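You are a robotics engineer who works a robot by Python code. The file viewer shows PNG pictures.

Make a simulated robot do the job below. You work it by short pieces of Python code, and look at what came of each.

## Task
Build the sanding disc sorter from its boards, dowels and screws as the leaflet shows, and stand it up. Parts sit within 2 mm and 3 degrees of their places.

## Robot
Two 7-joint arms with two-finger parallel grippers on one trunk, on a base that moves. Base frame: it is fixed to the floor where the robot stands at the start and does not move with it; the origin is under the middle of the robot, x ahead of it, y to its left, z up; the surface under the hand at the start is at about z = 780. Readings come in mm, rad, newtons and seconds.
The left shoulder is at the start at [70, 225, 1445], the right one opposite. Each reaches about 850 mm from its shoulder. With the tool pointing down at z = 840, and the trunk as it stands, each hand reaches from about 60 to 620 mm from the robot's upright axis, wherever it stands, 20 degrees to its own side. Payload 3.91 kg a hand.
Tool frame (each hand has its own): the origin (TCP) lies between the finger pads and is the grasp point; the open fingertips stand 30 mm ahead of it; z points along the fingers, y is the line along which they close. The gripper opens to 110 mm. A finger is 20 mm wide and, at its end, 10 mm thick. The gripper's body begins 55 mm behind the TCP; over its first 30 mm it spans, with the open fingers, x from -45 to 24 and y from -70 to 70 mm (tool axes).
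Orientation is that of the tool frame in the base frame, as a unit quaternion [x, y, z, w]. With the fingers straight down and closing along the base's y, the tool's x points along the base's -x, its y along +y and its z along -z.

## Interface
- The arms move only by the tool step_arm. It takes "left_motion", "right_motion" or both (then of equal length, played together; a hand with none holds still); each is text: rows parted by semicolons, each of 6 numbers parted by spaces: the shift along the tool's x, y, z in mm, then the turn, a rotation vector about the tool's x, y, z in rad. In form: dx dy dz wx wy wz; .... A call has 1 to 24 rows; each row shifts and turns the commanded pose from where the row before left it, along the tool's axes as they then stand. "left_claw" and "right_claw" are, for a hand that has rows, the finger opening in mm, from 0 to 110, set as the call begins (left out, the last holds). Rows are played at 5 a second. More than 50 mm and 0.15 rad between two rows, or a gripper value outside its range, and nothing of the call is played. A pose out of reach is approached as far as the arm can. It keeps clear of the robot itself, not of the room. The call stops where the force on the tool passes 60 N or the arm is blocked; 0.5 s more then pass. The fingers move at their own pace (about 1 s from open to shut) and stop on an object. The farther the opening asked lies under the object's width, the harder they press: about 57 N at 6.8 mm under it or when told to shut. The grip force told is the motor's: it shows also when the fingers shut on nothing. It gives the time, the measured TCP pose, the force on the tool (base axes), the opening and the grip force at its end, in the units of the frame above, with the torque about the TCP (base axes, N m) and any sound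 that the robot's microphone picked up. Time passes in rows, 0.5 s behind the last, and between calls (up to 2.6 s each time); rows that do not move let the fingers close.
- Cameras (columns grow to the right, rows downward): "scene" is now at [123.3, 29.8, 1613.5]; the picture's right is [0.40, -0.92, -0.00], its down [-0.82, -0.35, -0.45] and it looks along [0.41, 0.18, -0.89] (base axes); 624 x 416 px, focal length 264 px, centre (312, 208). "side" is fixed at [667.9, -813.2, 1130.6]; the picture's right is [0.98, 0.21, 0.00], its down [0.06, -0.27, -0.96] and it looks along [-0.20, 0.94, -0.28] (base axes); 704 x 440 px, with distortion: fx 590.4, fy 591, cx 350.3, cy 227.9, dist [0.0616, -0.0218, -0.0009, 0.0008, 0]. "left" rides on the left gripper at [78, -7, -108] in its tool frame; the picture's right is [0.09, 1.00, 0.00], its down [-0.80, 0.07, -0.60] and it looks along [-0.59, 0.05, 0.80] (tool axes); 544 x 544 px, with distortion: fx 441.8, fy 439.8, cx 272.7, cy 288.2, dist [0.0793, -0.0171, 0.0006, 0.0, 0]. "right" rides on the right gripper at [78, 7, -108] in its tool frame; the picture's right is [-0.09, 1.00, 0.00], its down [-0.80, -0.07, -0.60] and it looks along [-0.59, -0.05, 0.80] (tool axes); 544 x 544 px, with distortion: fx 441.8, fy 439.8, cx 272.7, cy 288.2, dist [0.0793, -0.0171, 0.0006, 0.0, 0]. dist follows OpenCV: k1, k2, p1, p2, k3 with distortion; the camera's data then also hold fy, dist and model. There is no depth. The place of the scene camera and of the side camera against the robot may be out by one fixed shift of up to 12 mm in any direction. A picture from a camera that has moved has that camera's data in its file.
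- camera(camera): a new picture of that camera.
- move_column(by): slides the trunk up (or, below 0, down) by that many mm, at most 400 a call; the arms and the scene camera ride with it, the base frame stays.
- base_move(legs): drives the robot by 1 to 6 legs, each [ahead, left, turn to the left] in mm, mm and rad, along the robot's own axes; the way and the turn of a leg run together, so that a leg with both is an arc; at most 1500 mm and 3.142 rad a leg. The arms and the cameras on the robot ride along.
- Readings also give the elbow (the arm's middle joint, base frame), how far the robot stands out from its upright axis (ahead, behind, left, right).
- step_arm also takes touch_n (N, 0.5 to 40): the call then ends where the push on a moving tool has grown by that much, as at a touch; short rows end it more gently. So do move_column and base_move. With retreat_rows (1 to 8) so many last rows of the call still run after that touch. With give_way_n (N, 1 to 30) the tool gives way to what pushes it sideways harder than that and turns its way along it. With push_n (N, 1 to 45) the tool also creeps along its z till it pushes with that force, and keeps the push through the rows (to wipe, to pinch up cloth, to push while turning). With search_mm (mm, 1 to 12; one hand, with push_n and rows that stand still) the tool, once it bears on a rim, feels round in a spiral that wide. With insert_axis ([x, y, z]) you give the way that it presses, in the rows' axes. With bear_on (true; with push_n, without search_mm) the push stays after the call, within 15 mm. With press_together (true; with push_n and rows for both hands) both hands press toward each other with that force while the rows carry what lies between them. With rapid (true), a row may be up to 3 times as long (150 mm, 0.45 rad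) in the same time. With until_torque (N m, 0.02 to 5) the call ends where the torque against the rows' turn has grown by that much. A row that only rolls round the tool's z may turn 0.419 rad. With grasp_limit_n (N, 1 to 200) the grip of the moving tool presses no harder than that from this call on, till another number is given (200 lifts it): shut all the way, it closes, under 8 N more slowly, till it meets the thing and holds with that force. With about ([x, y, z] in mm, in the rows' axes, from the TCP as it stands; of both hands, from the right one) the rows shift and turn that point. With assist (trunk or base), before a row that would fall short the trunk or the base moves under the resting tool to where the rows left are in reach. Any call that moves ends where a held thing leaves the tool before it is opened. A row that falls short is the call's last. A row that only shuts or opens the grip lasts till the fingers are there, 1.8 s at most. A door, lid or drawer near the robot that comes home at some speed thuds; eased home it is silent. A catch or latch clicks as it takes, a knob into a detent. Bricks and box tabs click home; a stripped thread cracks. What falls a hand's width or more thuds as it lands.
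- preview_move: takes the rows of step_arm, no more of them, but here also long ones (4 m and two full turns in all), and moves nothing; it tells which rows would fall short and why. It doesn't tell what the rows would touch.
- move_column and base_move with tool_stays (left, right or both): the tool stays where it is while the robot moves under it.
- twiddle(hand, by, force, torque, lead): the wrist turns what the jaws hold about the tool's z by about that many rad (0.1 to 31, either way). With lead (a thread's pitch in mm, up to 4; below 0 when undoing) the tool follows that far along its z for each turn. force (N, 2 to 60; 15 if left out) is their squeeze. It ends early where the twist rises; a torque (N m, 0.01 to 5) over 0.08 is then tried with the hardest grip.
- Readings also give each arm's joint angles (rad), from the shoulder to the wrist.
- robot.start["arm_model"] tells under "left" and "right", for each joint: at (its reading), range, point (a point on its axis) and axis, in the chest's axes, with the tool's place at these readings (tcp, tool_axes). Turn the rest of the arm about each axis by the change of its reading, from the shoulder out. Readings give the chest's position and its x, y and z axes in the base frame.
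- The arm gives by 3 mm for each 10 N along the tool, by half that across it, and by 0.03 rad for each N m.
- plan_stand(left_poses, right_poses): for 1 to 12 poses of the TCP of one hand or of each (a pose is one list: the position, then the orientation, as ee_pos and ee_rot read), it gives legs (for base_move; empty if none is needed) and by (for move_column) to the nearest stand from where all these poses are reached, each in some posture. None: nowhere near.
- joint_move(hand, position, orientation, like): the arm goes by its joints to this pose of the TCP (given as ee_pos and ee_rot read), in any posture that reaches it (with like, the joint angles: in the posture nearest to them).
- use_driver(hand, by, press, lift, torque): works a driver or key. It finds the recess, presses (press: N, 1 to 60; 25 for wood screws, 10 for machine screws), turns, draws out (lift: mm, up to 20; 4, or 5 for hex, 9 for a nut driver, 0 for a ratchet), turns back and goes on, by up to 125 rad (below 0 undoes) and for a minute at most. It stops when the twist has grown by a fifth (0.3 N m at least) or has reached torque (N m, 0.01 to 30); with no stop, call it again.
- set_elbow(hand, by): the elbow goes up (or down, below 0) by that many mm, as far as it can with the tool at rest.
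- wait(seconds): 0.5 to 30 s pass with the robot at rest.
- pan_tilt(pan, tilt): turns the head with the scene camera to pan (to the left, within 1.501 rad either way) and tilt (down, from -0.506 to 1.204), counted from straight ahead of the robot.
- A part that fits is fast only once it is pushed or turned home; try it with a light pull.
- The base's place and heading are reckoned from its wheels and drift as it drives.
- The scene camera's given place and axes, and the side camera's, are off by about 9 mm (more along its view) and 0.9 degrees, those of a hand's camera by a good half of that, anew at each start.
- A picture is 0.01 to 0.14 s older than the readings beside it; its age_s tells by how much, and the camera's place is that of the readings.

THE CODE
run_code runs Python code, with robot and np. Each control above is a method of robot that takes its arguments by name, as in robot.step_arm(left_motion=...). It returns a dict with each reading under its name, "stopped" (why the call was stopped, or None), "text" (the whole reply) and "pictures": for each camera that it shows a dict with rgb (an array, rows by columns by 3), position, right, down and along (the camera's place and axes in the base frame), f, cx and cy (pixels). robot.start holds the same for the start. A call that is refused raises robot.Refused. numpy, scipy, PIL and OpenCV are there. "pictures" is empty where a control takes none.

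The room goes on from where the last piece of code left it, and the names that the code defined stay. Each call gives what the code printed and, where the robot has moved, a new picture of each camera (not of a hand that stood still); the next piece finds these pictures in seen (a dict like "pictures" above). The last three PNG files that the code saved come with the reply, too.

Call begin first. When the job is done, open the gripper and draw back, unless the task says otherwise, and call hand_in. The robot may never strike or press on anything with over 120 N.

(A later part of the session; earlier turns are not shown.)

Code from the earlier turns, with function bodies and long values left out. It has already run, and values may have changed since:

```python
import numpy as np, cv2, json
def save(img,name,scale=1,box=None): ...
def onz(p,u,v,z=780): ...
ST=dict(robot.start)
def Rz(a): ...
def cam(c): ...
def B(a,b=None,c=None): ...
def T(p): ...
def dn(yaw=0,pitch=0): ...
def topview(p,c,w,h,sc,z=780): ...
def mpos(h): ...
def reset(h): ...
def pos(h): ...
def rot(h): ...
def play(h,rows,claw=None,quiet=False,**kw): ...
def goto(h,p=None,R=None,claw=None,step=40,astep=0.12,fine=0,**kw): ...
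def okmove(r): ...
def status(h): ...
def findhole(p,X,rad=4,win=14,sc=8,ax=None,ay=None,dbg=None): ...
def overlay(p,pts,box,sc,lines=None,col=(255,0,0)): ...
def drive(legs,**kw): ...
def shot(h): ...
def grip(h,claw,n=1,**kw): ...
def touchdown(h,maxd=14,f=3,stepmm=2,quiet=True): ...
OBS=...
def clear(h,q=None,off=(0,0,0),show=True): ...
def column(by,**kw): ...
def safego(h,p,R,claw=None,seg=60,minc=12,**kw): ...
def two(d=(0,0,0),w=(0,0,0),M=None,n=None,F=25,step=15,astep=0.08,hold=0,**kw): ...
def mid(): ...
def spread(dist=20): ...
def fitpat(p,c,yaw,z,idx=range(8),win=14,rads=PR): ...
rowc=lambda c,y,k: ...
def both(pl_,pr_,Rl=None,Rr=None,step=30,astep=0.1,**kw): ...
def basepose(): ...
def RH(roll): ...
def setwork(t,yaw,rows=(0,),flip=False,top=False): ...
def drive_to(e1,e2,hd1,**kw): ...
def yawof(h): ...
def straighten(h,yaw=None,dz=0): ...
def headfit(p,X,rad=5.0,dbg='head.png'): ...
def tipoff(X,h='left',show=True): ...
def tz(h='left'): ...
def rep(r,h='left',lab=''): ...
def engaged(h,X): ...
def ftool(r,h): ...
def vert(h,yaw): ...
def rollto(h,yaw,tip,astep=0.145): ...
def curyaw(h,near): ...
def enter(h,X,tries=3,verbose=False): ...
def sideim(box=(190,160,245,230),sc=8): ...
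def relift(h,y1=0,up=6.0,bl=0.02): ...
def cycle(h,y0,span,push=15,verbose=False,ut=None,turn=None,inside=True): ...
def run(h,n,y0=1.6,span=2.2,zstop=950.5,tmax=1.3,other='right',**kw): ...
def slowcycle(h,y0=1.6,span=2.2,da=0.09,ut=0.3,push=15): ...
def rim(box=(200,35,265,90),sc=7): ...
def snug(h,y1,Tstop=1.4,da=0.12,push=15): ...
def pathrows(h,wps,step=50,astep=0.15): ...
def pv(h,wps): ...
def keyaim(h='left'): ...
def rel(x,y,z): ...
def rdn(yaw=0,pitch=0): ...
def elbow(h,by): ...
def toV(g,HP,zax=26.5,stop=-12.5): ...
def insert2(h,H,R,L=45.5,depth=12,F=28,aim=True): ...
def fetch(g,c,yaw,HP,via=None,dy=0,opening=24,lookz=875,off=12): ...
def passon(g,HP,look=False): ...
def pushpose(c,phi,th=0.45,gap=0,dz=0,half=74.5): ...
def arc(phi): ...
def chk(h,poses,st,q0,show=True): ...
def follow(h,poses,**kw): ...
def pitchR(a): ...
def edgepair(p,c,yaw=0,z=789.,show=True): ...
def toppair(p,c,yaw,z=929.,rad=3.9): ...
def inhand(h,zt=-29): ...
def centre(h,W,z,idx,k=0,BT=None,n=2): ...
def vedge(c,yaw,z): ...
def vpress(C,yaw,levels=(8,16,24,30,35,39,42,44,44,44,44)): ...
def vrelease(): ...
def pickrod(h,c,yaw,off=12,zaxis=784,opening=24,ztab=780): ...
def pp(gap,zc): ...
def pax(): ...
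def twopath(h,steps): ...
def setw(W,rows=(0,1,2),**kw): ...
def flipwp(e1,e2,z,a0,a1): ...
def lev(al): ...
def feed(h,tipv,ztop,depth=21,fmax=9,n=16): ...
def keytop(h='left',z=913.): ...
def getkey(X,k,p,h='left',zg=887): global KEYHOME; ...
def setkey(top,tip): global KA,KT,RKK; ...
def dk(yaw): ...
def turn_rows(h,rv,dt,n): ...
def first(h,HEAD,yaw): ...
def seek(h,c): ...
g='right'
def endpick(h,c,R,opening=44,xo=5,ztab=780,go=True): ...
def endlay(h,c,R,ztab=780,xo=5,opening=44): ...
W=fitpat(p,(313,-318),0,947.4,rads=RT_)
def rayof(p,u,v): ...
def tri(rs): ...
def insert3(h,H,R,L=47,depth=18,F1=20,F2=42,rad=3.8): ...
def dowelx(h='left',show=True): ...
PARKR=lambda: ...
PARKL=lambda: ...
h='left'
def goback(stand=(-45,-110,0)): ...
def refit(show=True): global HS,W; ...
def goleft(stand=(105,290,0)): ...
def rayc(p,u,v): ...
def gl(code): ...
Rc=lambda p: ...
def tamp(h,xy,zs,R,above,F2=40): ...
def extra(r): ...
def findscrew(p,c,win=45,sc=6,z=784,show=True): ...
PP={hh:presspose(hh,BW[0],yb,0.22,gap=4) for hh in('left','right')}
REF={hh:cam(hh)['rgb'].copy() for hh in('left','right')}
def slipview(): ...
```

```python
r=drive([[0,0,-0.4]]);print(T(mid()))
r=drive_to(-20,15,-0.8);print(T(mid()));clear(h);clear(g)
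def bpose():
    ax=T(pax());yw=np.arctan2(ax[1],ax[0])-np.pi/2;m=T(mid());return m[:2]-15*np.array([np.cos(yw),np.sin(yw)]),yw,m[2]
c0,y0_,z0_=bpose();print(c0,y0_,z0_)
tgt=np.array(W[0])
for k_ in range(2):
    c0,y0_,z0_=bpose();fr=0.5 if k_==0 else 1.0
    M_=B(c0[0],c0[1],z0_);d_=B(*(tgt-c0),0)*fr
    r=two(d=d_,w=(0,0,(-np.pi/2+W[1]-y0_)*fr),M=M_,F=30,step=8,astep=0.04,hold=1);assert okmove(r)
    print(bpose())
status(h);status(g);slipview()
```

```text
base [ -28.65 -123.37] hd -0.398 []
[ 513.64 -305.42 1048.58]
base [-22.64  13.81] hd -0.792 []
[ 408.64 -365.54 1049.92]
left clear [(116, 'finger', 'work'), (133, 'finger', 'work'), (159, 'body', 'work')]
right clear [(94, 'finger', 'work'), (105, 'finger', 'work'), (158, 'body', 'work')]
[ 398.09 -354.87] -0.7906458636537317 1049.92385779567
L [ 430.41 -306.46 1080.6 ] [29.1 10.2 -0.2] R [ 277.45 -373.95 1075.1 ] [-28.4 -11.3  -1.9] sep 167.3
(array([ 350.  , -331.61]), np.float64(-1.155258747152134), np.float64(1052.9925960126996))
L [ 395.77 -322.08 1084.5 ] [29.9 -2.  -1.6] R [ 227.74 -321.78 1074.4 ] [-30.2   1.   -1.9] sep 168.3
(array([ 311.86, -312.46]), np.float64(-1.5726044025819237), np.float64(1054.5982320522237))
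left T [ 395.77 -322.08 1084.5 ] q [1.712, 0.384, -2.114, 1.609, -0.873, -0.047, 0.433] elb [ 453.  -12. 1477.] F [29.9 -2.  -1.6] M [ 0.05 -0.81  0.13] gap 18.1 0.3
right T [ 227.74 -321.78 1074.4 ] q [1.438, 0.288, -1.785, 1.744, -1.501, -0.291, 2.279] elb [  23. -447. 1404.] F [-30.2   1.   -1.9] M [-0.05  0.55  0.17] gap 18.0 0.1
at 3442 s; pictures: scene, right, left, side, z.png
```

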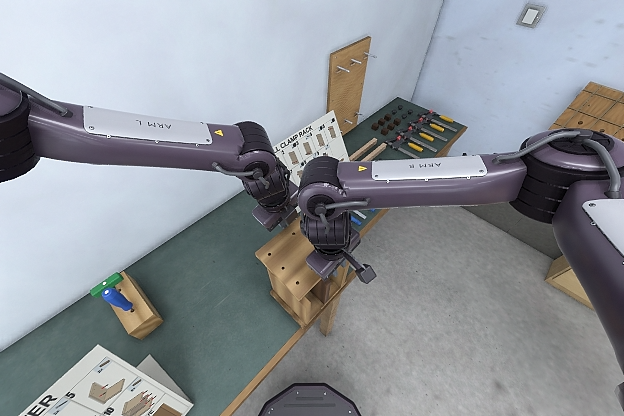

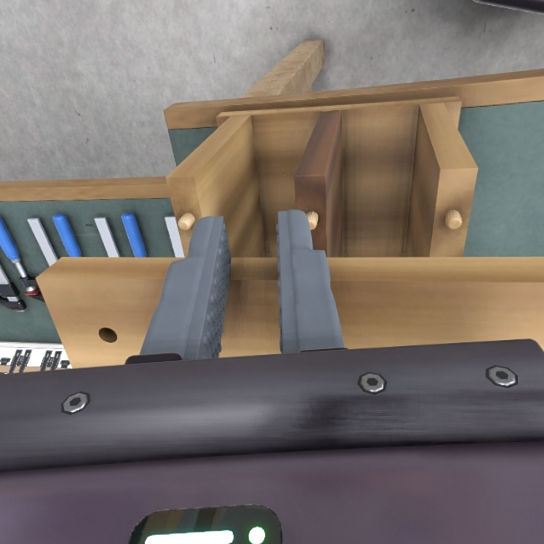

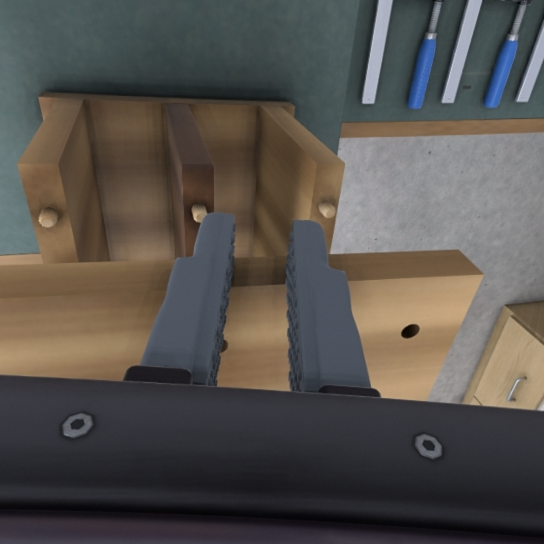

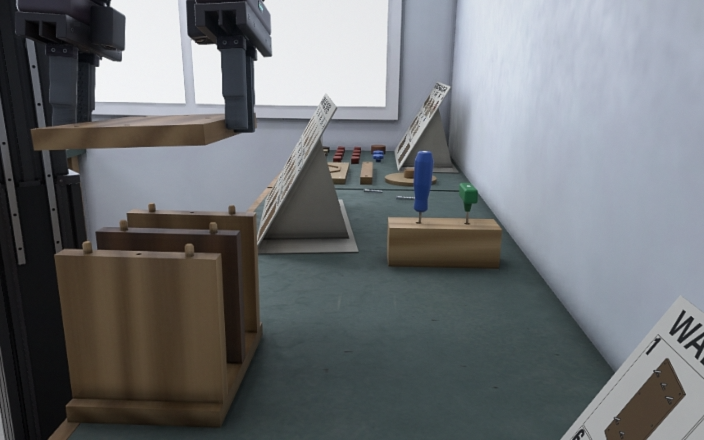

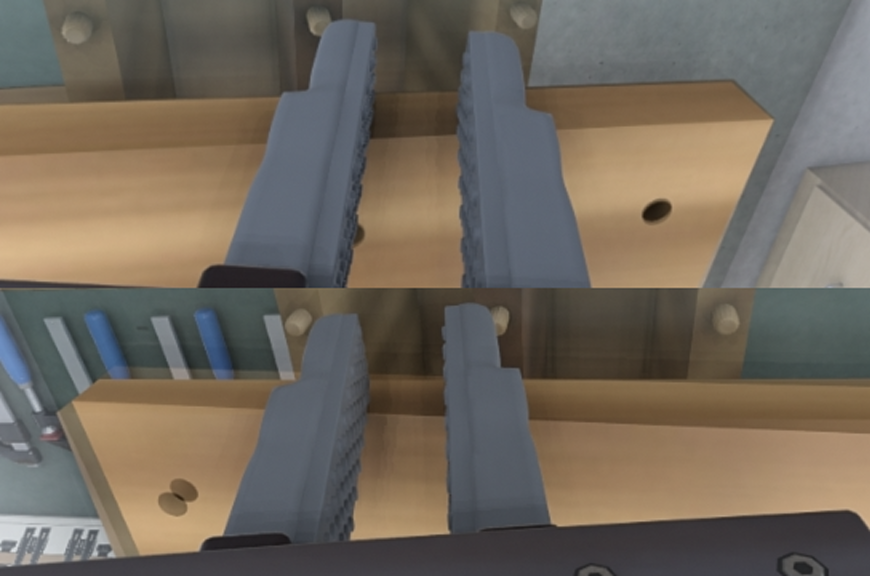

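```python
pl=shot('left');pr=shot('right')
a_=[T(onz(pl,u,v,959.4)) for u,v in[(47,219),(199,215),(328,211)]];b_=[T(onz(pr,u,v,959.4)) for u,v in[(185,223),(312,222),(454,221)]]
print(np.round(a_,1),np.round(b_,1))
cw=(np.mean(a_,0)+np.mean(b_,0))[:2]/2;print(cw)
c0,y0_,z0_=bpose();M_=B(c0[0],c0[1],z0_)
tilt=(pos('left')[2]-pos('right')[2])/168
r=two(d=B(*(cw-c0),-55),w=B(0,tilt,0),M=M_,F=30,step=6,astep=0.02,hold=1);print(bpose());status(h);status(g)
```

```text
[[ 363.1 -243.5  959.4]
 [ 362.8 -318.6  959.4]
 [ 362.2 -394.8  959.4]] [[ 261.5 -393.3  959.4]
 [ 261.6 -317.1  959.4]
 [ 262.4 -242.8  959.4]]
[ 312.27 -318.38]
L [ 395.95 -327.69 1025.5 ] [29.9 -1.4 -3.7] R [ 228.22 -327.43 1025.5 ] [-30.    2.8   0.2] sep 167.7
(array([ 310.71, -318.13]), np.float64(-1.5723138244531443), np.float64(1000.7021343934321))
left T [ 395.95 -327.69 1025.5 ] q [1.573, 0.347, -2.136, 1.463, -0.77, -0.031, 0.353] elb [ 450.  -21. 1438.] F [29.9 -1.4 -3.7] M [-0.11 -0.82  0.04] gap 18.1 0.2
right T [ 228.22 -327.43 1025.5 ] q [1.356, 0.23, -1.847, 1.578, -1.447, -0.318, 2.182] elb [  32. -434. 1379.] F [-30.    2.8   0.2] M [0.04 0.5  0.17] gap 18.0 0.8
at 3444 s; pictures: scene, right, left, side
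```

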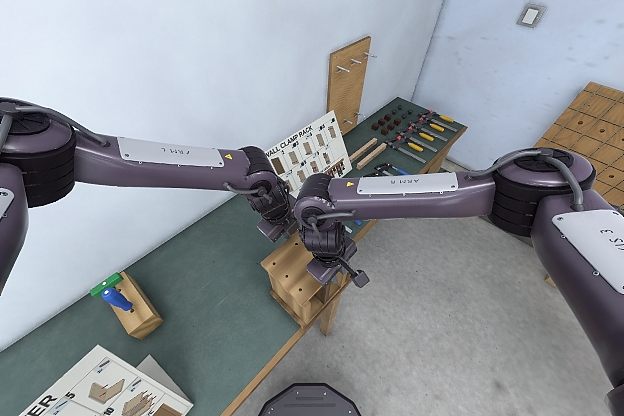

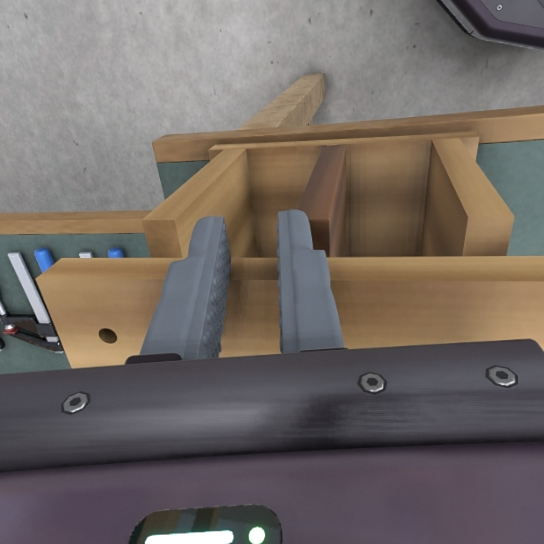

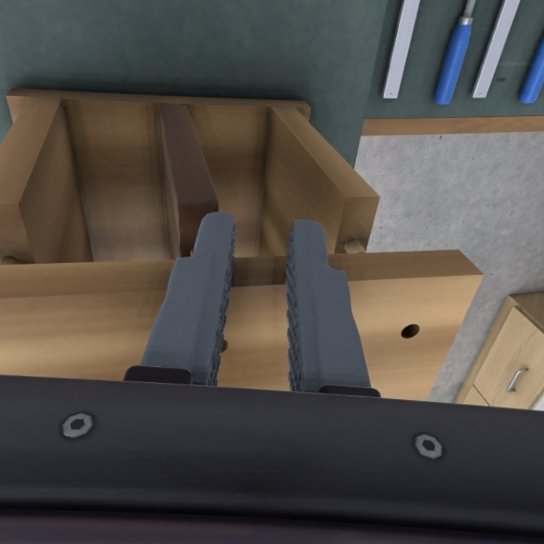

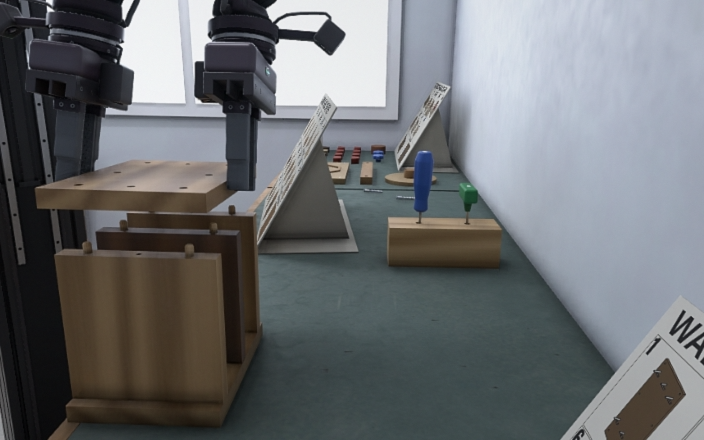

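```python
r=two(d=B(1,0,-25),F=28,step=5,hold=1);print(bpose())
for i in range(8):
    fz=ST['left_contact_force'][2]+ST['right_contact_force'][2]
    if fz>1.0: break
    r=two(d=(0,0,-2.5),F=25,n=2,hold=1)
print(bpose(),fz)
```

```text
L [ 396.99 -328.77  999.9 ] [27.8 -1.4 -3. ] R [ 228.79 -326.41 1001.6 ] [-27.3   0.7  -0.1] sep 168.2
(array([ 311.67, -318.14]), np.float64(-1.5848193132248583), np.float64(975.9468487418545))
L [ 397.3  -328.72  998.2 ] [23.3 -2.3 -3.6] R [ 228.73 -328.02  998.7 ] [-23.4   0.5  -0.3] sep 168.6
L [ 396.73 -327.31  995.7 ] [25.4 -2.  -3.5] R [ 228.51 -328.7   996.4 ] [-24.7   1.5   0.2] sep 168.2
L [ 396.4  -328.07  993.9 ] [25.9 -2.2 -2.2] R [ 228.32 -328.06  993.7 ] [-25.2   2.    0.8] sep 168.1
L [ 396.18 -328.13  992.8 ] [24.8 -1.   1. ] R [ 228.43 -327.97  992.4 ] [-25.5   0.4   0.8] sep 167.8
(array([ 310.92, -318.57]), np.float64(-1.5717256575867538), np.float64(967.7858414327058)) 1.8
at 3449 s; pictures: scene, right, left, side
```

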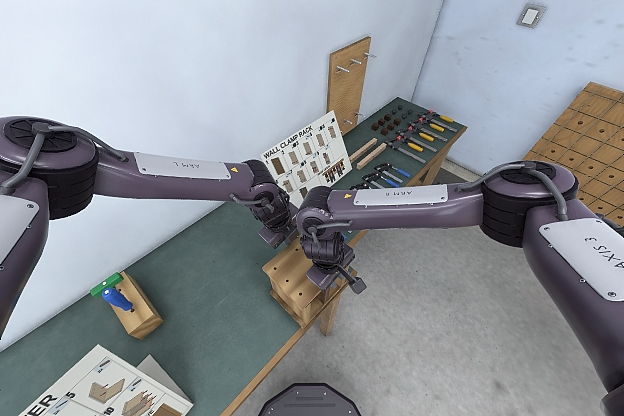

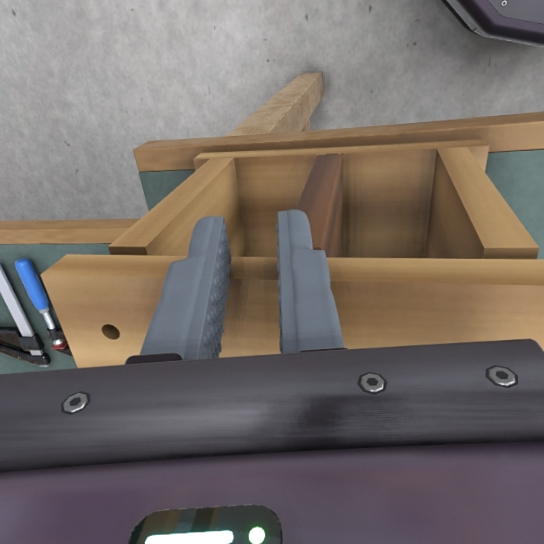

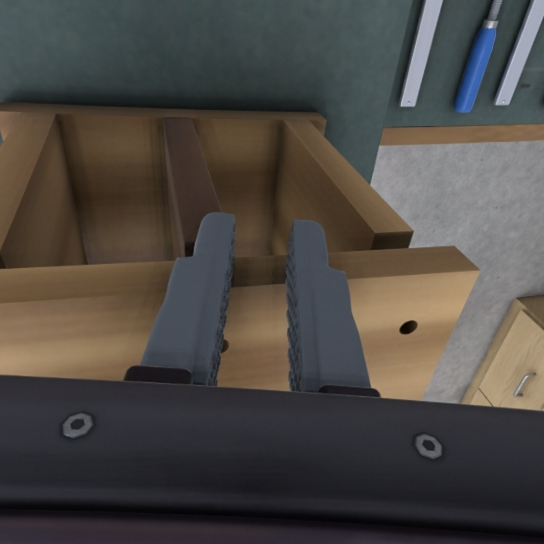

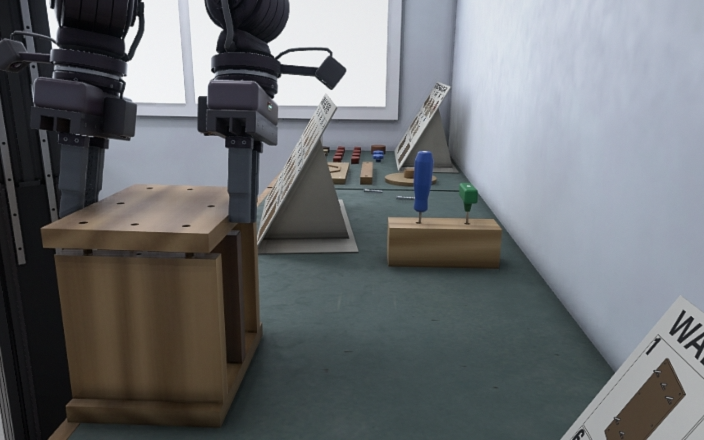

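```python
r=two(F=12,n=4)
spread(16);status(h);status(g)
r=both(pos('left')+B(5,0,70),pos('right')+B(-15,0,50),step=15);print(extra(r))
assert safego(h,B(400,-230,1130),dn(-np.pi/2,0.0),claw=100) ;status(h)
p=shot(h);BW=fitpat(p,(311,-318.5),0,977.4);print(BW);save(topview(p,(312,-318),260,220,3,977.4),'tv.png')
```

```text
L [ 396.22 -328.54  992.3 ] [12.3 -0.6 -0.7] R [ 228.1  -326.91  993.5 ] [-12.1   0.4  -0.4] sep 168.1
left T [ 404.78 -328.24  989.1 ] q [1.485, 0.326, -2.154, 1.333, -0.7, 0.035, 0.258] elb [ 447.  -26. 1412.] F [-0.6  0.3 -0.9] M [ 0.    0.03 -0.03] gap 18.1 0.0
right T [ 215.77 -326.07  994.3 ] q [1.382, 0.237, -1.995, 1.609, -1.276, -0.321, 2.21] elb [  34. -438. 1382.] F [0.3 0.2 0.1] M [ 0.    0.   -0.01] gap 18.0 0.1
[]
left T [ 399.85 -230.06 1129.62] q [1.731, 0.559, -1.943, 1.758, -1.264, 0.079, 1.983] elb [ 475.   35. 1481.] F [-0.3 -0.6  0.9] M [-0.04 -0.   -0.04] gap 99.6 0.0
pattern n=6 [ 310.23 -317.08] yaw -0.0223 res 0.45 scale 0.9957
(array([ 310.23, -317.08]), np.float64(-0.022250758297671702))
at 3461 s; pictures: scene, right, left, side, tv.png
```

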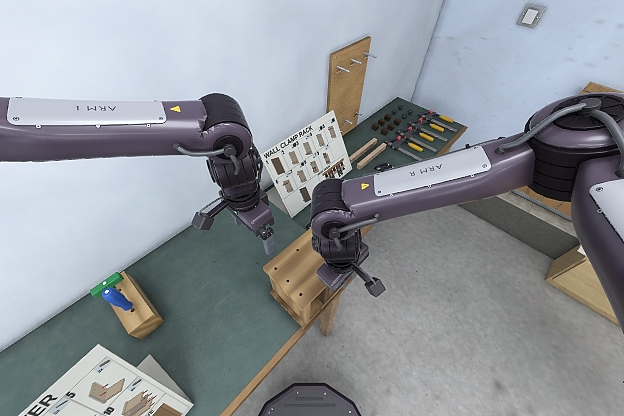

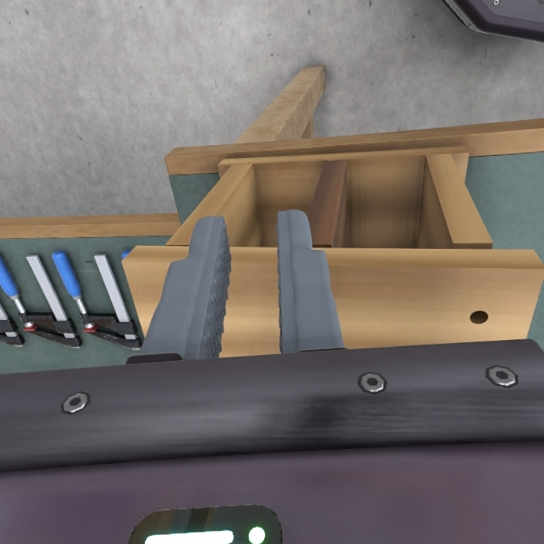

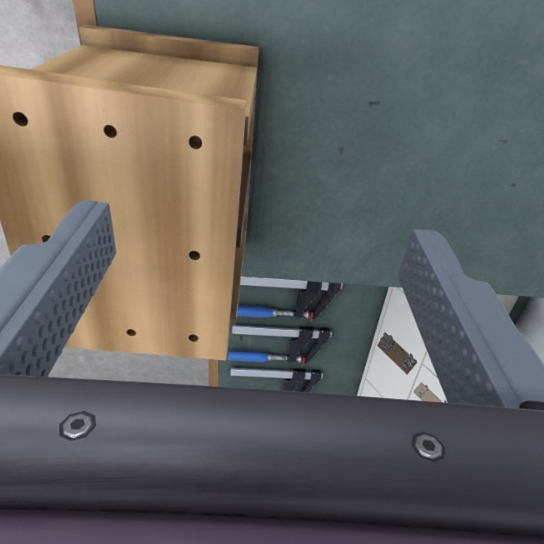

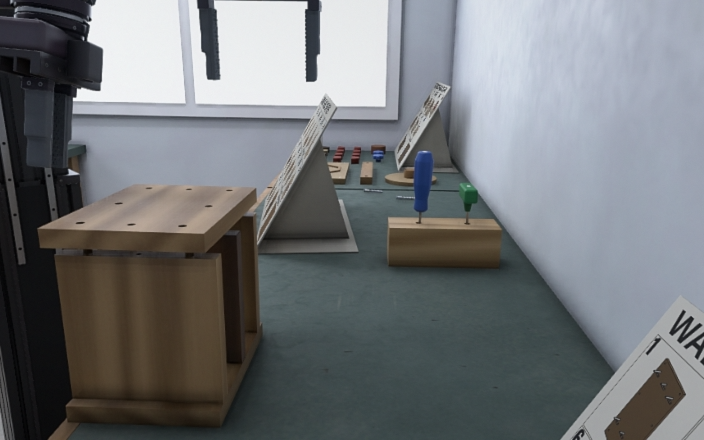

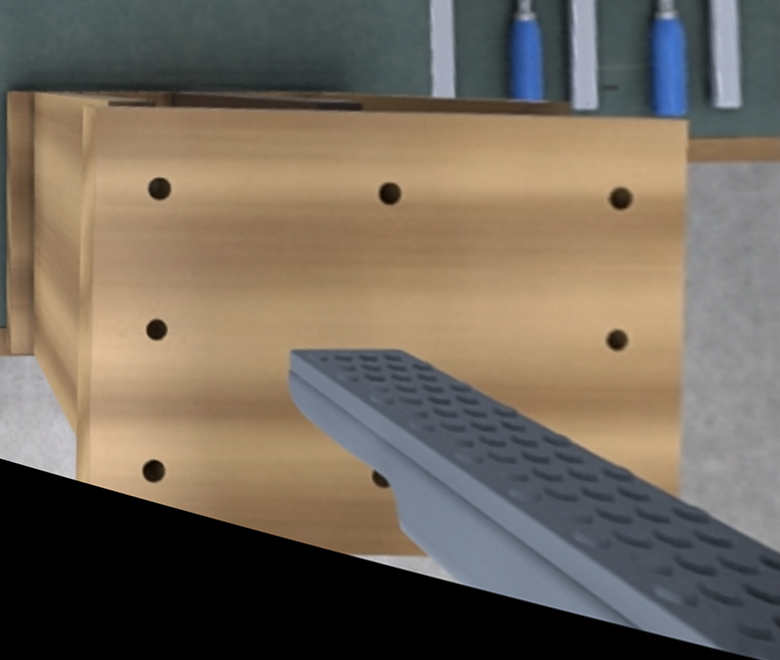

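```python
setwork(np.r_[rowc(W[0],W[1],1),780],W[1],rows=(0,1,2))
OBS['B']=np.array([[310+a,-317+b,z] for a in np.linspace(-74.5,74.5,9) for b in np.linspace(-99,99,11) for z in(960,977)])
c_,hd_=basepose();st=(c_[0],c_[1],hd_,0)
wps=[(B(170,-320,1060),dn(0,0.4)),(B(160,-310,1040),dn(0,1.0)),(B(160,-300,1000),RH(0))]
print(pv(g,wps));o=chk(g,wps,st,ST['right_joint angles'])
q_=[-0.473,0.325,-0.07,1.682,-0.649,0.468,-0.03]
wps2=[(B(160,-300,1000),RH(0)),(B(170,-280,968),RH(-np.pi/2)),(B(285,-280,968),RH(-np.pi/2)),(B(285,-280,1060),RH(-np.pi/2)),(B(285,-320,1060),RH(0)),(B(285,-357,1060),RH(np.pi/2)),(B(285,-357,968),RH(np.pi/2))]
o=chk(g,wps2,st,q_)
```

```text
every row is in reach
   [ 170. -320. 1060.] [ 1.59  0.82 -2.18  2.2  -0.67 -0.49  1.91] 0 0.0 (74, 'finger', 'B')
   [ 160. -310. 1040.] [ 1.14  1.07 -2.36  2.15  0.57 -0.33  0.92] 0 0.0 (66, 'finger', 'B')
   [ 160. -300. 1000.] [ 0.63  0.75 -2.24  1.54  1.28  0.19  0.95] 0 0.0 (47, 'finger', 'B')
   [ 160. -300. 1000.] [-0.55  0.3  -0.11  1.66 -0.62  0.53 -0.12] 0 0.0 (47, 'finger', 'B')
   [ 170. -280.  968.] [-0.49  0.04  0.08  1.47 -0.97  0.43  1.15] 0 0.0 (33, 'finger', 'B')
   [ 285. -280.  968.] [-0.26 -0.09 -0.03  1.29 -0.84  0.31  1.12] 0 0.0 (-9, 'body', 'B')
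   [ 285. -280. 1060.] [-0.41 -0.14 -0.02  1.7  -0.83  0.09  1.27] 0 0.0 (10, 'body', 'B')
   [ 285. -320. 1060.] [-0.29  0.19 -0.25  1.69 -0.51  0.24 -0.01] 0 0.0 (43, 'cam', 'B')
   [ 285. -357. 1060.] [-0.12  0.48 -0.53  1.66 -0.17  0.33 -1.28] 0 0.0 (11, 'body', 'B')
   [ 285. -357.  968.] [-0.02  0.38 -0.61  1.29 -0.16  0.57 -1.36] 0 0.0 (-9, 'body', 'B')
at 3461 s; pictures: scene, side
```

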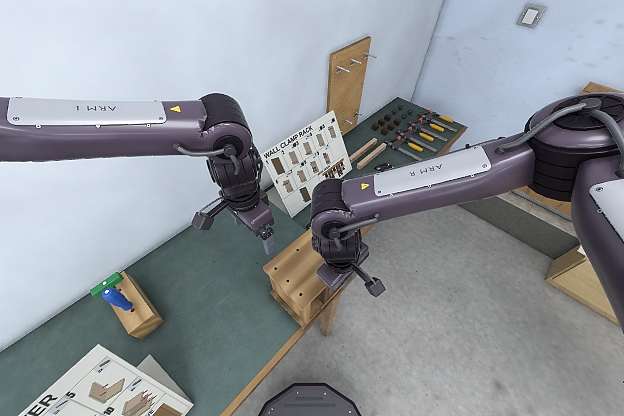

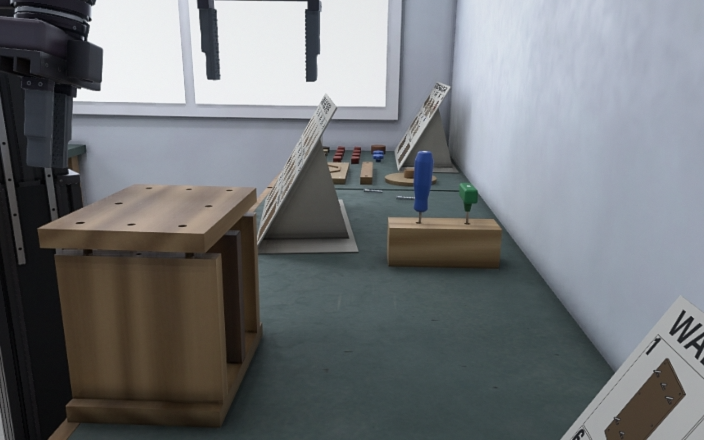

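```python
for p_,R_ in wps: assert safego(g,p_,R_,claw=40)
r=elbow(g,-250)
RB0=Rz(BW[1])@RH(-np.pi/2)
uB=np.array([np.cos(BW[1]),np.sin(BW[1])]);vB=np.array([-uB[1],uB[0]])
def Bpt(a,b,z): 
    q=BW[0]+uB*a+vB*b;return B(q[0],q[1],z)
assert safego(g,Bpt(-74.5-55,39,968.4),RB0)
r=goto(g,Bpt(-74.5-50,39,968.4),RB0,fine=1);status(g)
p=shot(g)
pts=[Bpt(-74.5,b,z) for b in(-60,-20,20,60,99) for z in(959.4,977.4)]
save(overlay(p,pts,(0,0,544,400),1.8),'z.png')
```

```text
['right hand out of reach, approached as far as the arm can: row 1']
right T [ 160.38 -298.9  1000.5 ] q [-0.522, 0.487, -0.344, 1.688, -0.283, 0.583, 0.058] elb [-311. -204. 1206.] F [0.5 0.  0.5] M [-0.02  0.03  0.01] gap 40.0 0.0
right T [ 186.41 -275.38  968.5 ] q [-0.492, 0.168, -0.134, 1.504, -0.67, 0.524, 1.286] elb [-251. -139. 1176.] F [ 0.1 -0.   0.1] M [0.   0.01 0.02] gap 40.0 0.1
at 3477 s; pictures: scene, right, side, z.png
```

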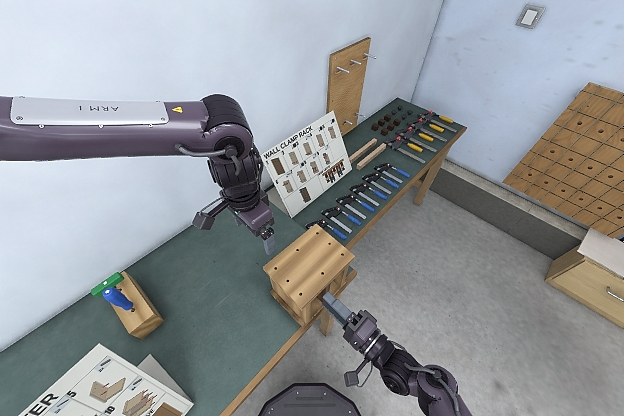

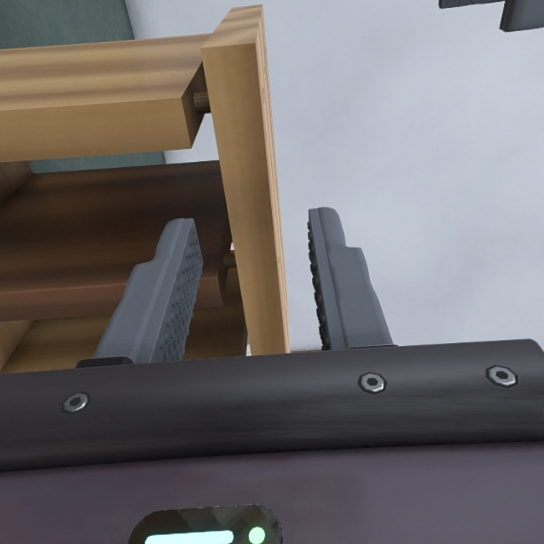

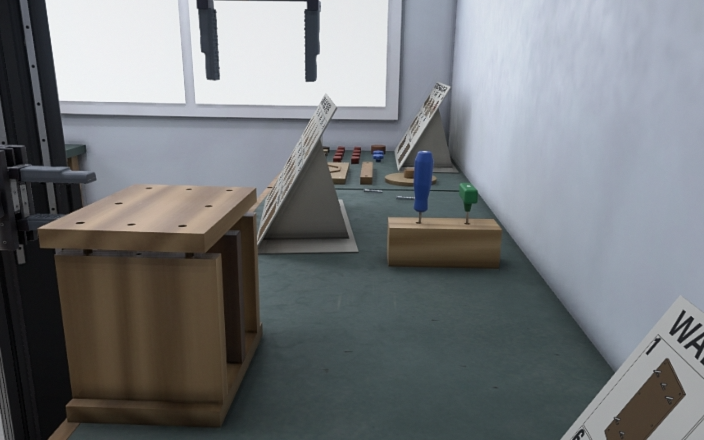

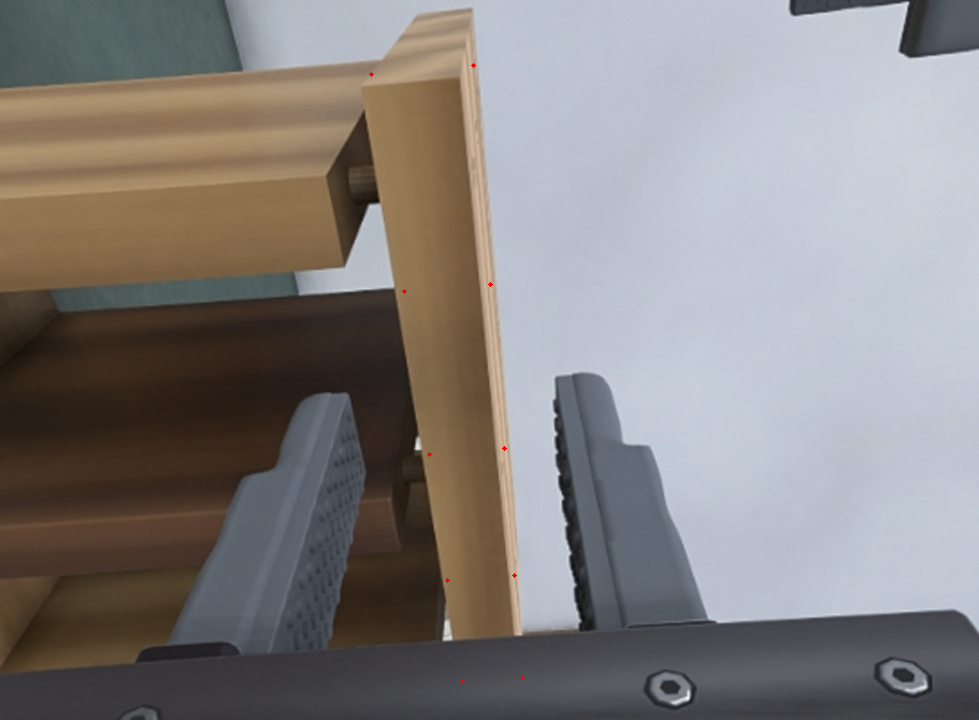

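```python
r=goto(g,Bpt(-74.5+10,38,967.3),RB0,step=12,touch_n=4);assert okmove(r)
r=goto(g,Bpt(-74.5+10,38,967.3),RB0)
r=goto(g,Bpt(-74.5+47,38,967.3),RB0,step=8,touch_n=4);assert okmove(r)
r=goto(g,Bpt(-74.5+47,38,967.3),RB0);status(g)
r=play(g,[[0]*6]*3,claw=21)
r=play(g,[[0]*6]*3,claw=16.5);status(g)
r=grip(g,0,3);status(g)
```

```text
right T [ 283.41 -278.47  967.05] q [-0.271, 0.04, -0.223, 1.333, -0.607, 0.426, 1.267] elb [-182. -153. 1158.] F [-0.4  0.4  0.2] M [0.02 0.02 0.  ] gap 40.0 0.1
right T [ 283.28 -278.59  966.64] q [-0.272, 0.04, -0.223, 1.339, -0.606, 0.417, 1.267] elb [-181. -156. 1154.] F [-0.5  0.4 -0.4] M [-0.11 -0.07 -0.05] gap 17.9 11.1
right T [ 283.31 -278.58  966.46] q [-0.272, 0.038, -0.223, 1.339, -0.604, 0.415, 1.267] elb [-181. -156. 1154.] F [-1.   0.6  0. ] M [-0.08 -0.03 -0.07] gap 17.6 57.3
at 3487 s; pictures: scene, right, side
```

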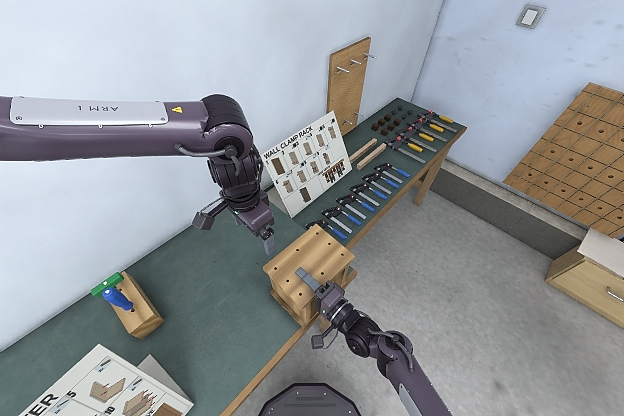

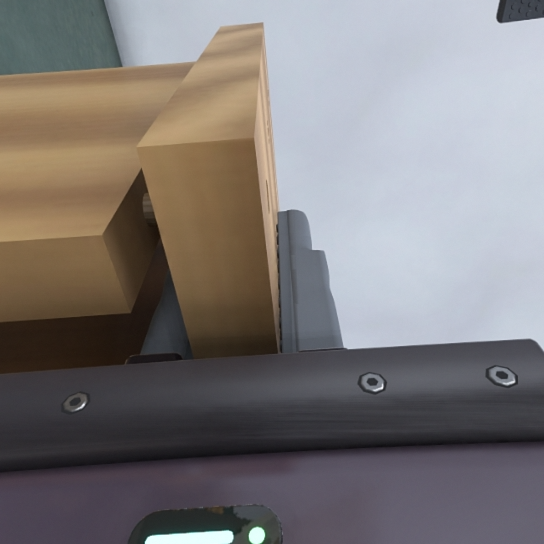

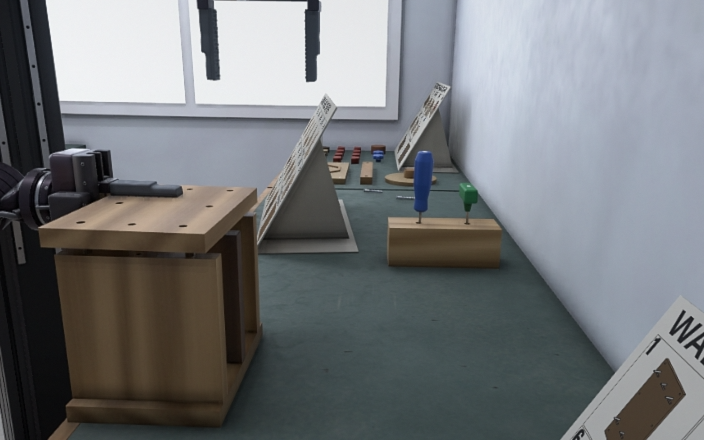

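```python
assert safego(h,B(480,-40,1170),dn(-np.pi/2,0.0))
reset(g)
r=goto(g,pos(g)+[0,0,15],None,step=3);status(g);assert okmove(r)
r=goto(g,B(283,-300,1062),RH(-np.pi/2),step=12);status(g);assert okmove(r)
r=goto(g,B(283,-330,1062),RH(0),astep=0.05);status(g);assert okmove(r)
save(cam('side'),'s1.png')
r=goto(g,B(283,-357,1062),RH(np.pi/2),astep=0.05);status(g)
```

```text
right T [ 284.56 -277.05  981.7 ] q [-0.298, 0.038, -0.215, 1.407, -0.606, 0.377, 1.285] elb [-188. -147. 1155.] F [ 0.2  1.  -3.3] M [ 0.17  0.11 -0.01] gap 17.6 57.3
right T [ 282.51 -300.24 1062.33] q [-0.367, 0.059, -0.154, 1.71, -0.641, 0.195, 1.431] elb [-207. -138. 1162.] F [-0.1 -0.3 -3.9] M [0.16 0.07 0.  ] gap 17.6 56.6
right T [ 282.57 -330.48 1062.43] q [-0.236, 0.367, -0.41, 1.709, -0.304, 0.291, 0.152] elb [-239. -231. 1169.] F [-0.1  0.4 -3.8] M [-0.03  0.1  -0.04] gap 17.6 56.9
right T [ 282.48 -356.98 1061.84] q [-0.042, 0.606, -0.721, 1.677, 0.035, 0.342, -1.148] elb [-243. -310. 1192.] F [-0.8 -0.2 -3.6] M [-0.12  0.12  0.01] gap 17.6 57.2
at 3509 s; pictures: scene, right, left, side, s1.png
```

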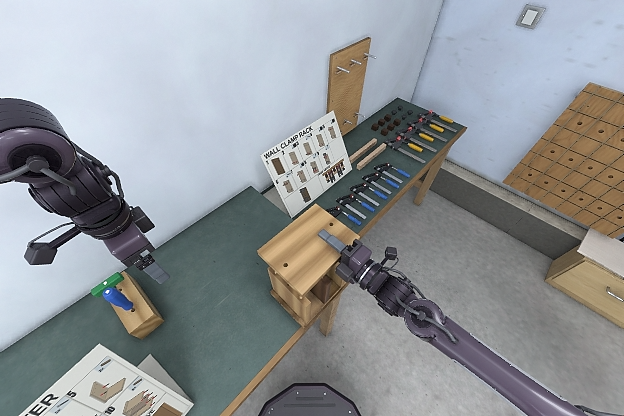

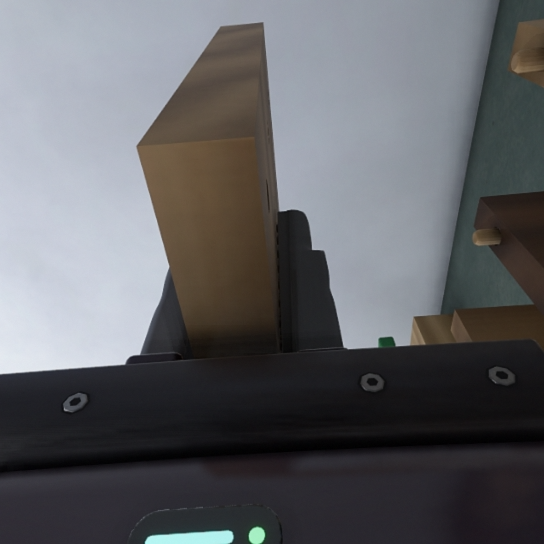

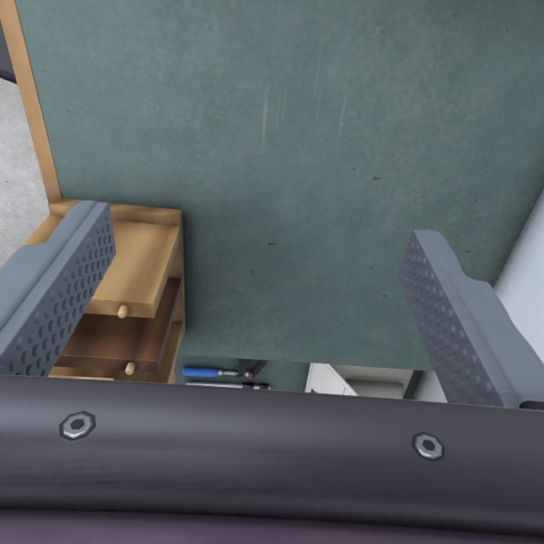

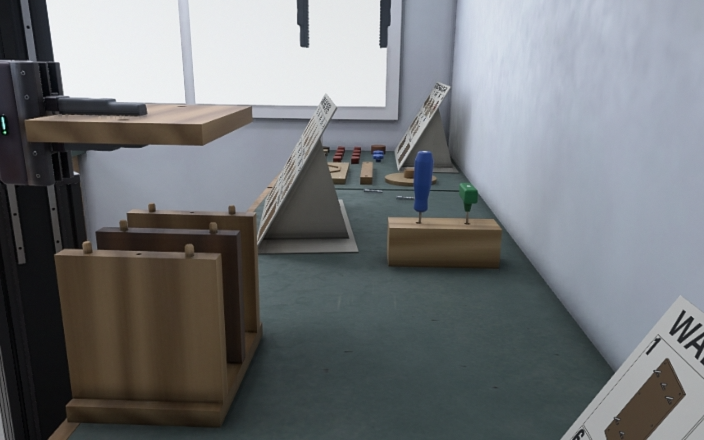

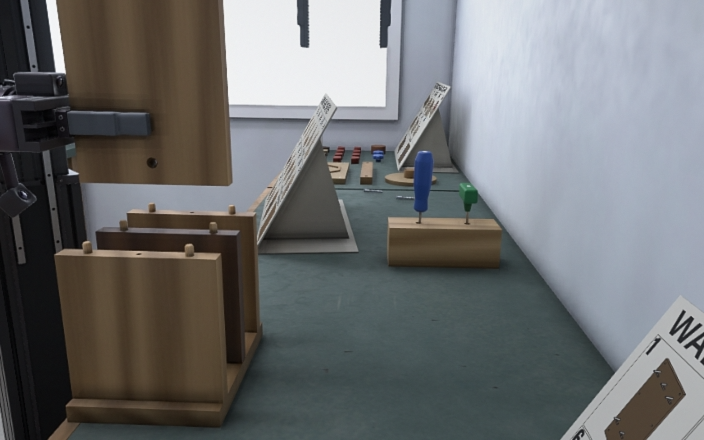

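```python
OBS.pop('B')
RBf=RH(np.pi/2)
r=goto(g,B(150,-345,1000),RBf,step=15);status(g);assert okmove(r)
RL=dn(-np.pi,-0.33)
tl=B(275,-325,1090)
c_,hd_=basepose();st=(c_[0],c_[1],hd_,0)
wl=[(B(420,-180,1150),dn(-2.3,-0.1)),(B(330,-300,1120),RL),(tl,RL)]
print(pv(h,wl));o=chk(h,wl,st,ST['left_joint angles'])
```

```text
right T [ 149.7  -345.08  999.83] q [-0.326, 0.77, -0.672, 1.641, 0.169, 0.653, -1.143] elb [-314. -290. 1230.] F [ 0.9 -0.1 -3. ] M [-0.14  0.11 -0.01] gap 17.6 56.8
every row is in reach
   [ 420. -180. 1150.] [ 1.87  0.62 -2.07  1.86 -1.29  0.12  1.26] 0 0.0 (186, 'finger', 'work')
   [ 330. -300. 1120.] [ 1.83  0.01 -2.13  1.62 -1.25  0.01  0.79] 0 0.0 (142, 'finger', 'work')
   [ 275. -325. 1090.] [ 1.74 -0.17 -2.13  1.47 -1.26  0.01  0.86] 0 0.0 (112, 'finger', 'work')
at 3511 s; pictures: scene, right, side
```

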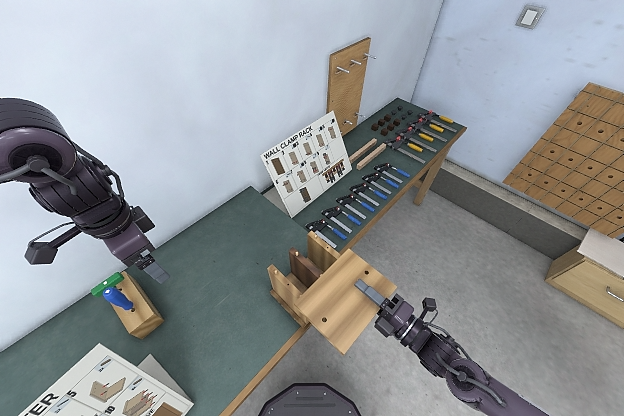

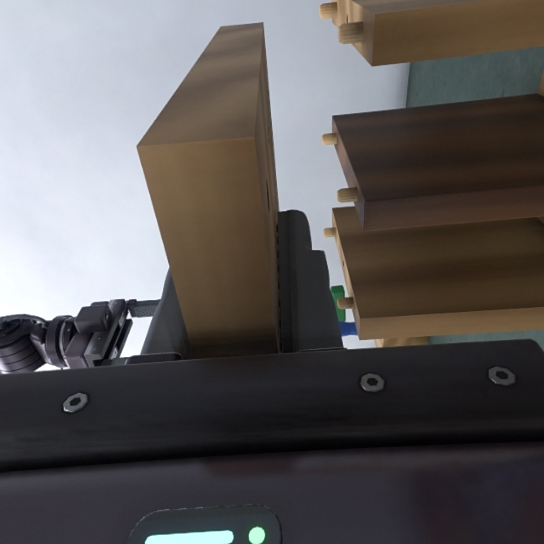

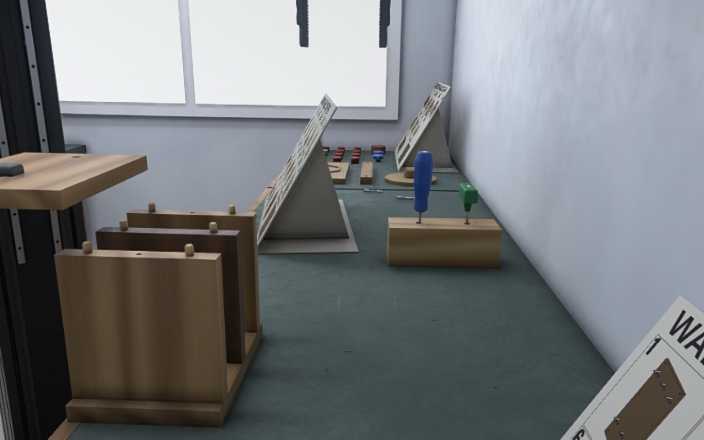

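```python
for p_,R_ in wl: assert safego(h,p_,R_,claw=110)
r=goto(h,tl,RL,fine=1)
P0=shot(h);print('cam',T(P0['position']))
def avgpic(P,n=3):
    q=dict(P);q['rgb']=np.mean([cam(P['hand'])['rgb'] for i in range(n)],0).round().astype(np.uint8);return q
P0=avgpic(P0)
WH=[findhole(P0,B(312,-318+s_*77.1,947.4),2.5,14) for s_ in(1,-1)]
print([(T(f_[0]).round(2),round(f_[1],2)) for f_ in WH])
save(topview(P0,(312,-318),240,200,4,959.4),'tv.png')
```

```text
cam [ 316.69 -321.18 1211.38]
[(array([ 312.04, -241.75,  947.4 ]), np.float64(2.26)), (array([ 311.87, -396.45,  947.4 ]), np.float64(2.27))]
at 3522 s; pictures: scene, left, side, tv.png
```

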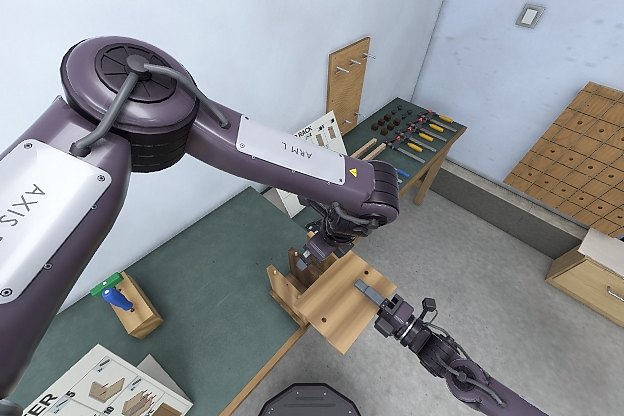

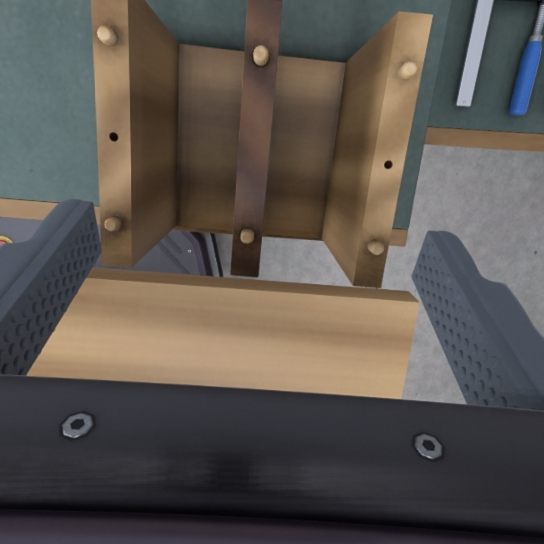

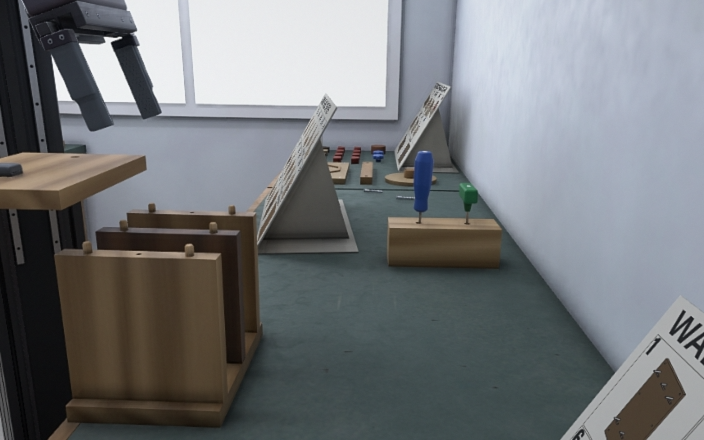

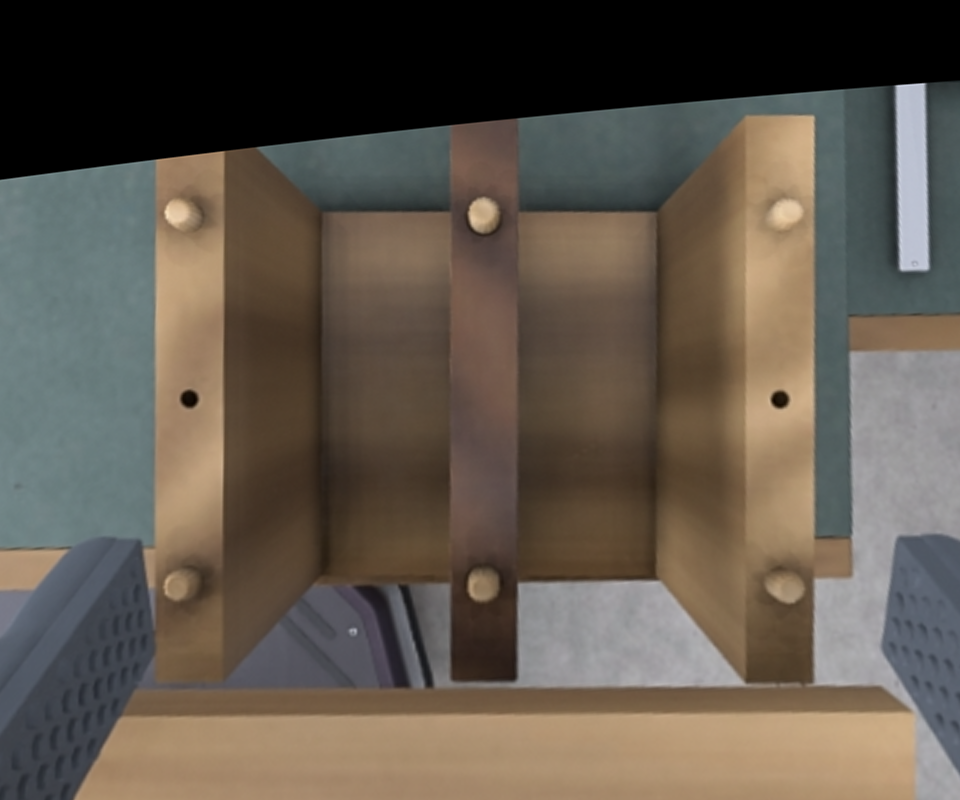

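```python
WC=(WH[0][0]+WH[1][0])/2;dv_=T(WH[0][0]-WH[1][0]);WY=np.arctan2(-dv_[0],dv_[1])
r=goto(g,B(284.5,-357,1000),RBf,step=15);assert okmove(r)
r=goto(g,B(284.5,-357,975),RBf,step=6,fine=1);status(g)
def bgshift(P):
    a=cv2.cvtColor(P0['rgb'],cv2.COLOR_RGB2GRAY).astype(np.float32)[0:170,492:544];b=cv2.cvtColor(P['rgb'],cv2.COLOR_RGB2GRAY).astype(np.float32)[0:170,492:544]
    wm=np.eye(2,3,dtype=np.float32);cc,wm=cv2.findTransformECC(a,b,wm,cv2.MOTION_TRANSLATION);return wm[:,2].round(2),round(cc,3)
def lookB(show=True):
    P=avgpic(P0,2);zt=pos(g)[2]+9+1.0
    fs=[findhole(P,np.r_[w_[0][:2],zt],5.2,16) for w_ in WH]
    if show: save(topview(P,(312,-318),240,200,4,zt),'tv.png')
    if any(f_ is None for f_ in fs): print('not found',fs);return None
    c=(fs[0][0]+fs[1][0])/2;d=T(fs[0][0]-fs[1][0]);yw=np.arctan2(-d[0],d[1])
    print('B-work',T(c-WC)[:2].round(2),'yaw %.4f'%(yw-WY),'spacing %.2f'%np.hypot(*d[:2]),'r',[round(f_[1],2) for f_ in fs],'bg',bgshift(P),'left moved',T(mpos(h)-P0['tcp']).round(2))
    return c,yw
o=lookB()
```

```text
right T [ 284.22 -357.33  974.92] q [0.031, 0.464, -0.794, 1.319, 0.052, 0.559, -1.203] elb [-203. -292. 1174.] F [-0.9 -0.4 -4.2] M [-0.14  0.04 -0.01] gap 17.6 56.6
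B-work [-1.48  1.69] yaw 0.0050 spacing 154.45 r [np.float64(5.03), np.float64(5.16)] bg (array([-0.74, -1.09], dtype=float32), 0.998) left moved [-0.26 -0.36 -0.6 ]
at 3527 s; pictures: scene, right, side, tv.png
```

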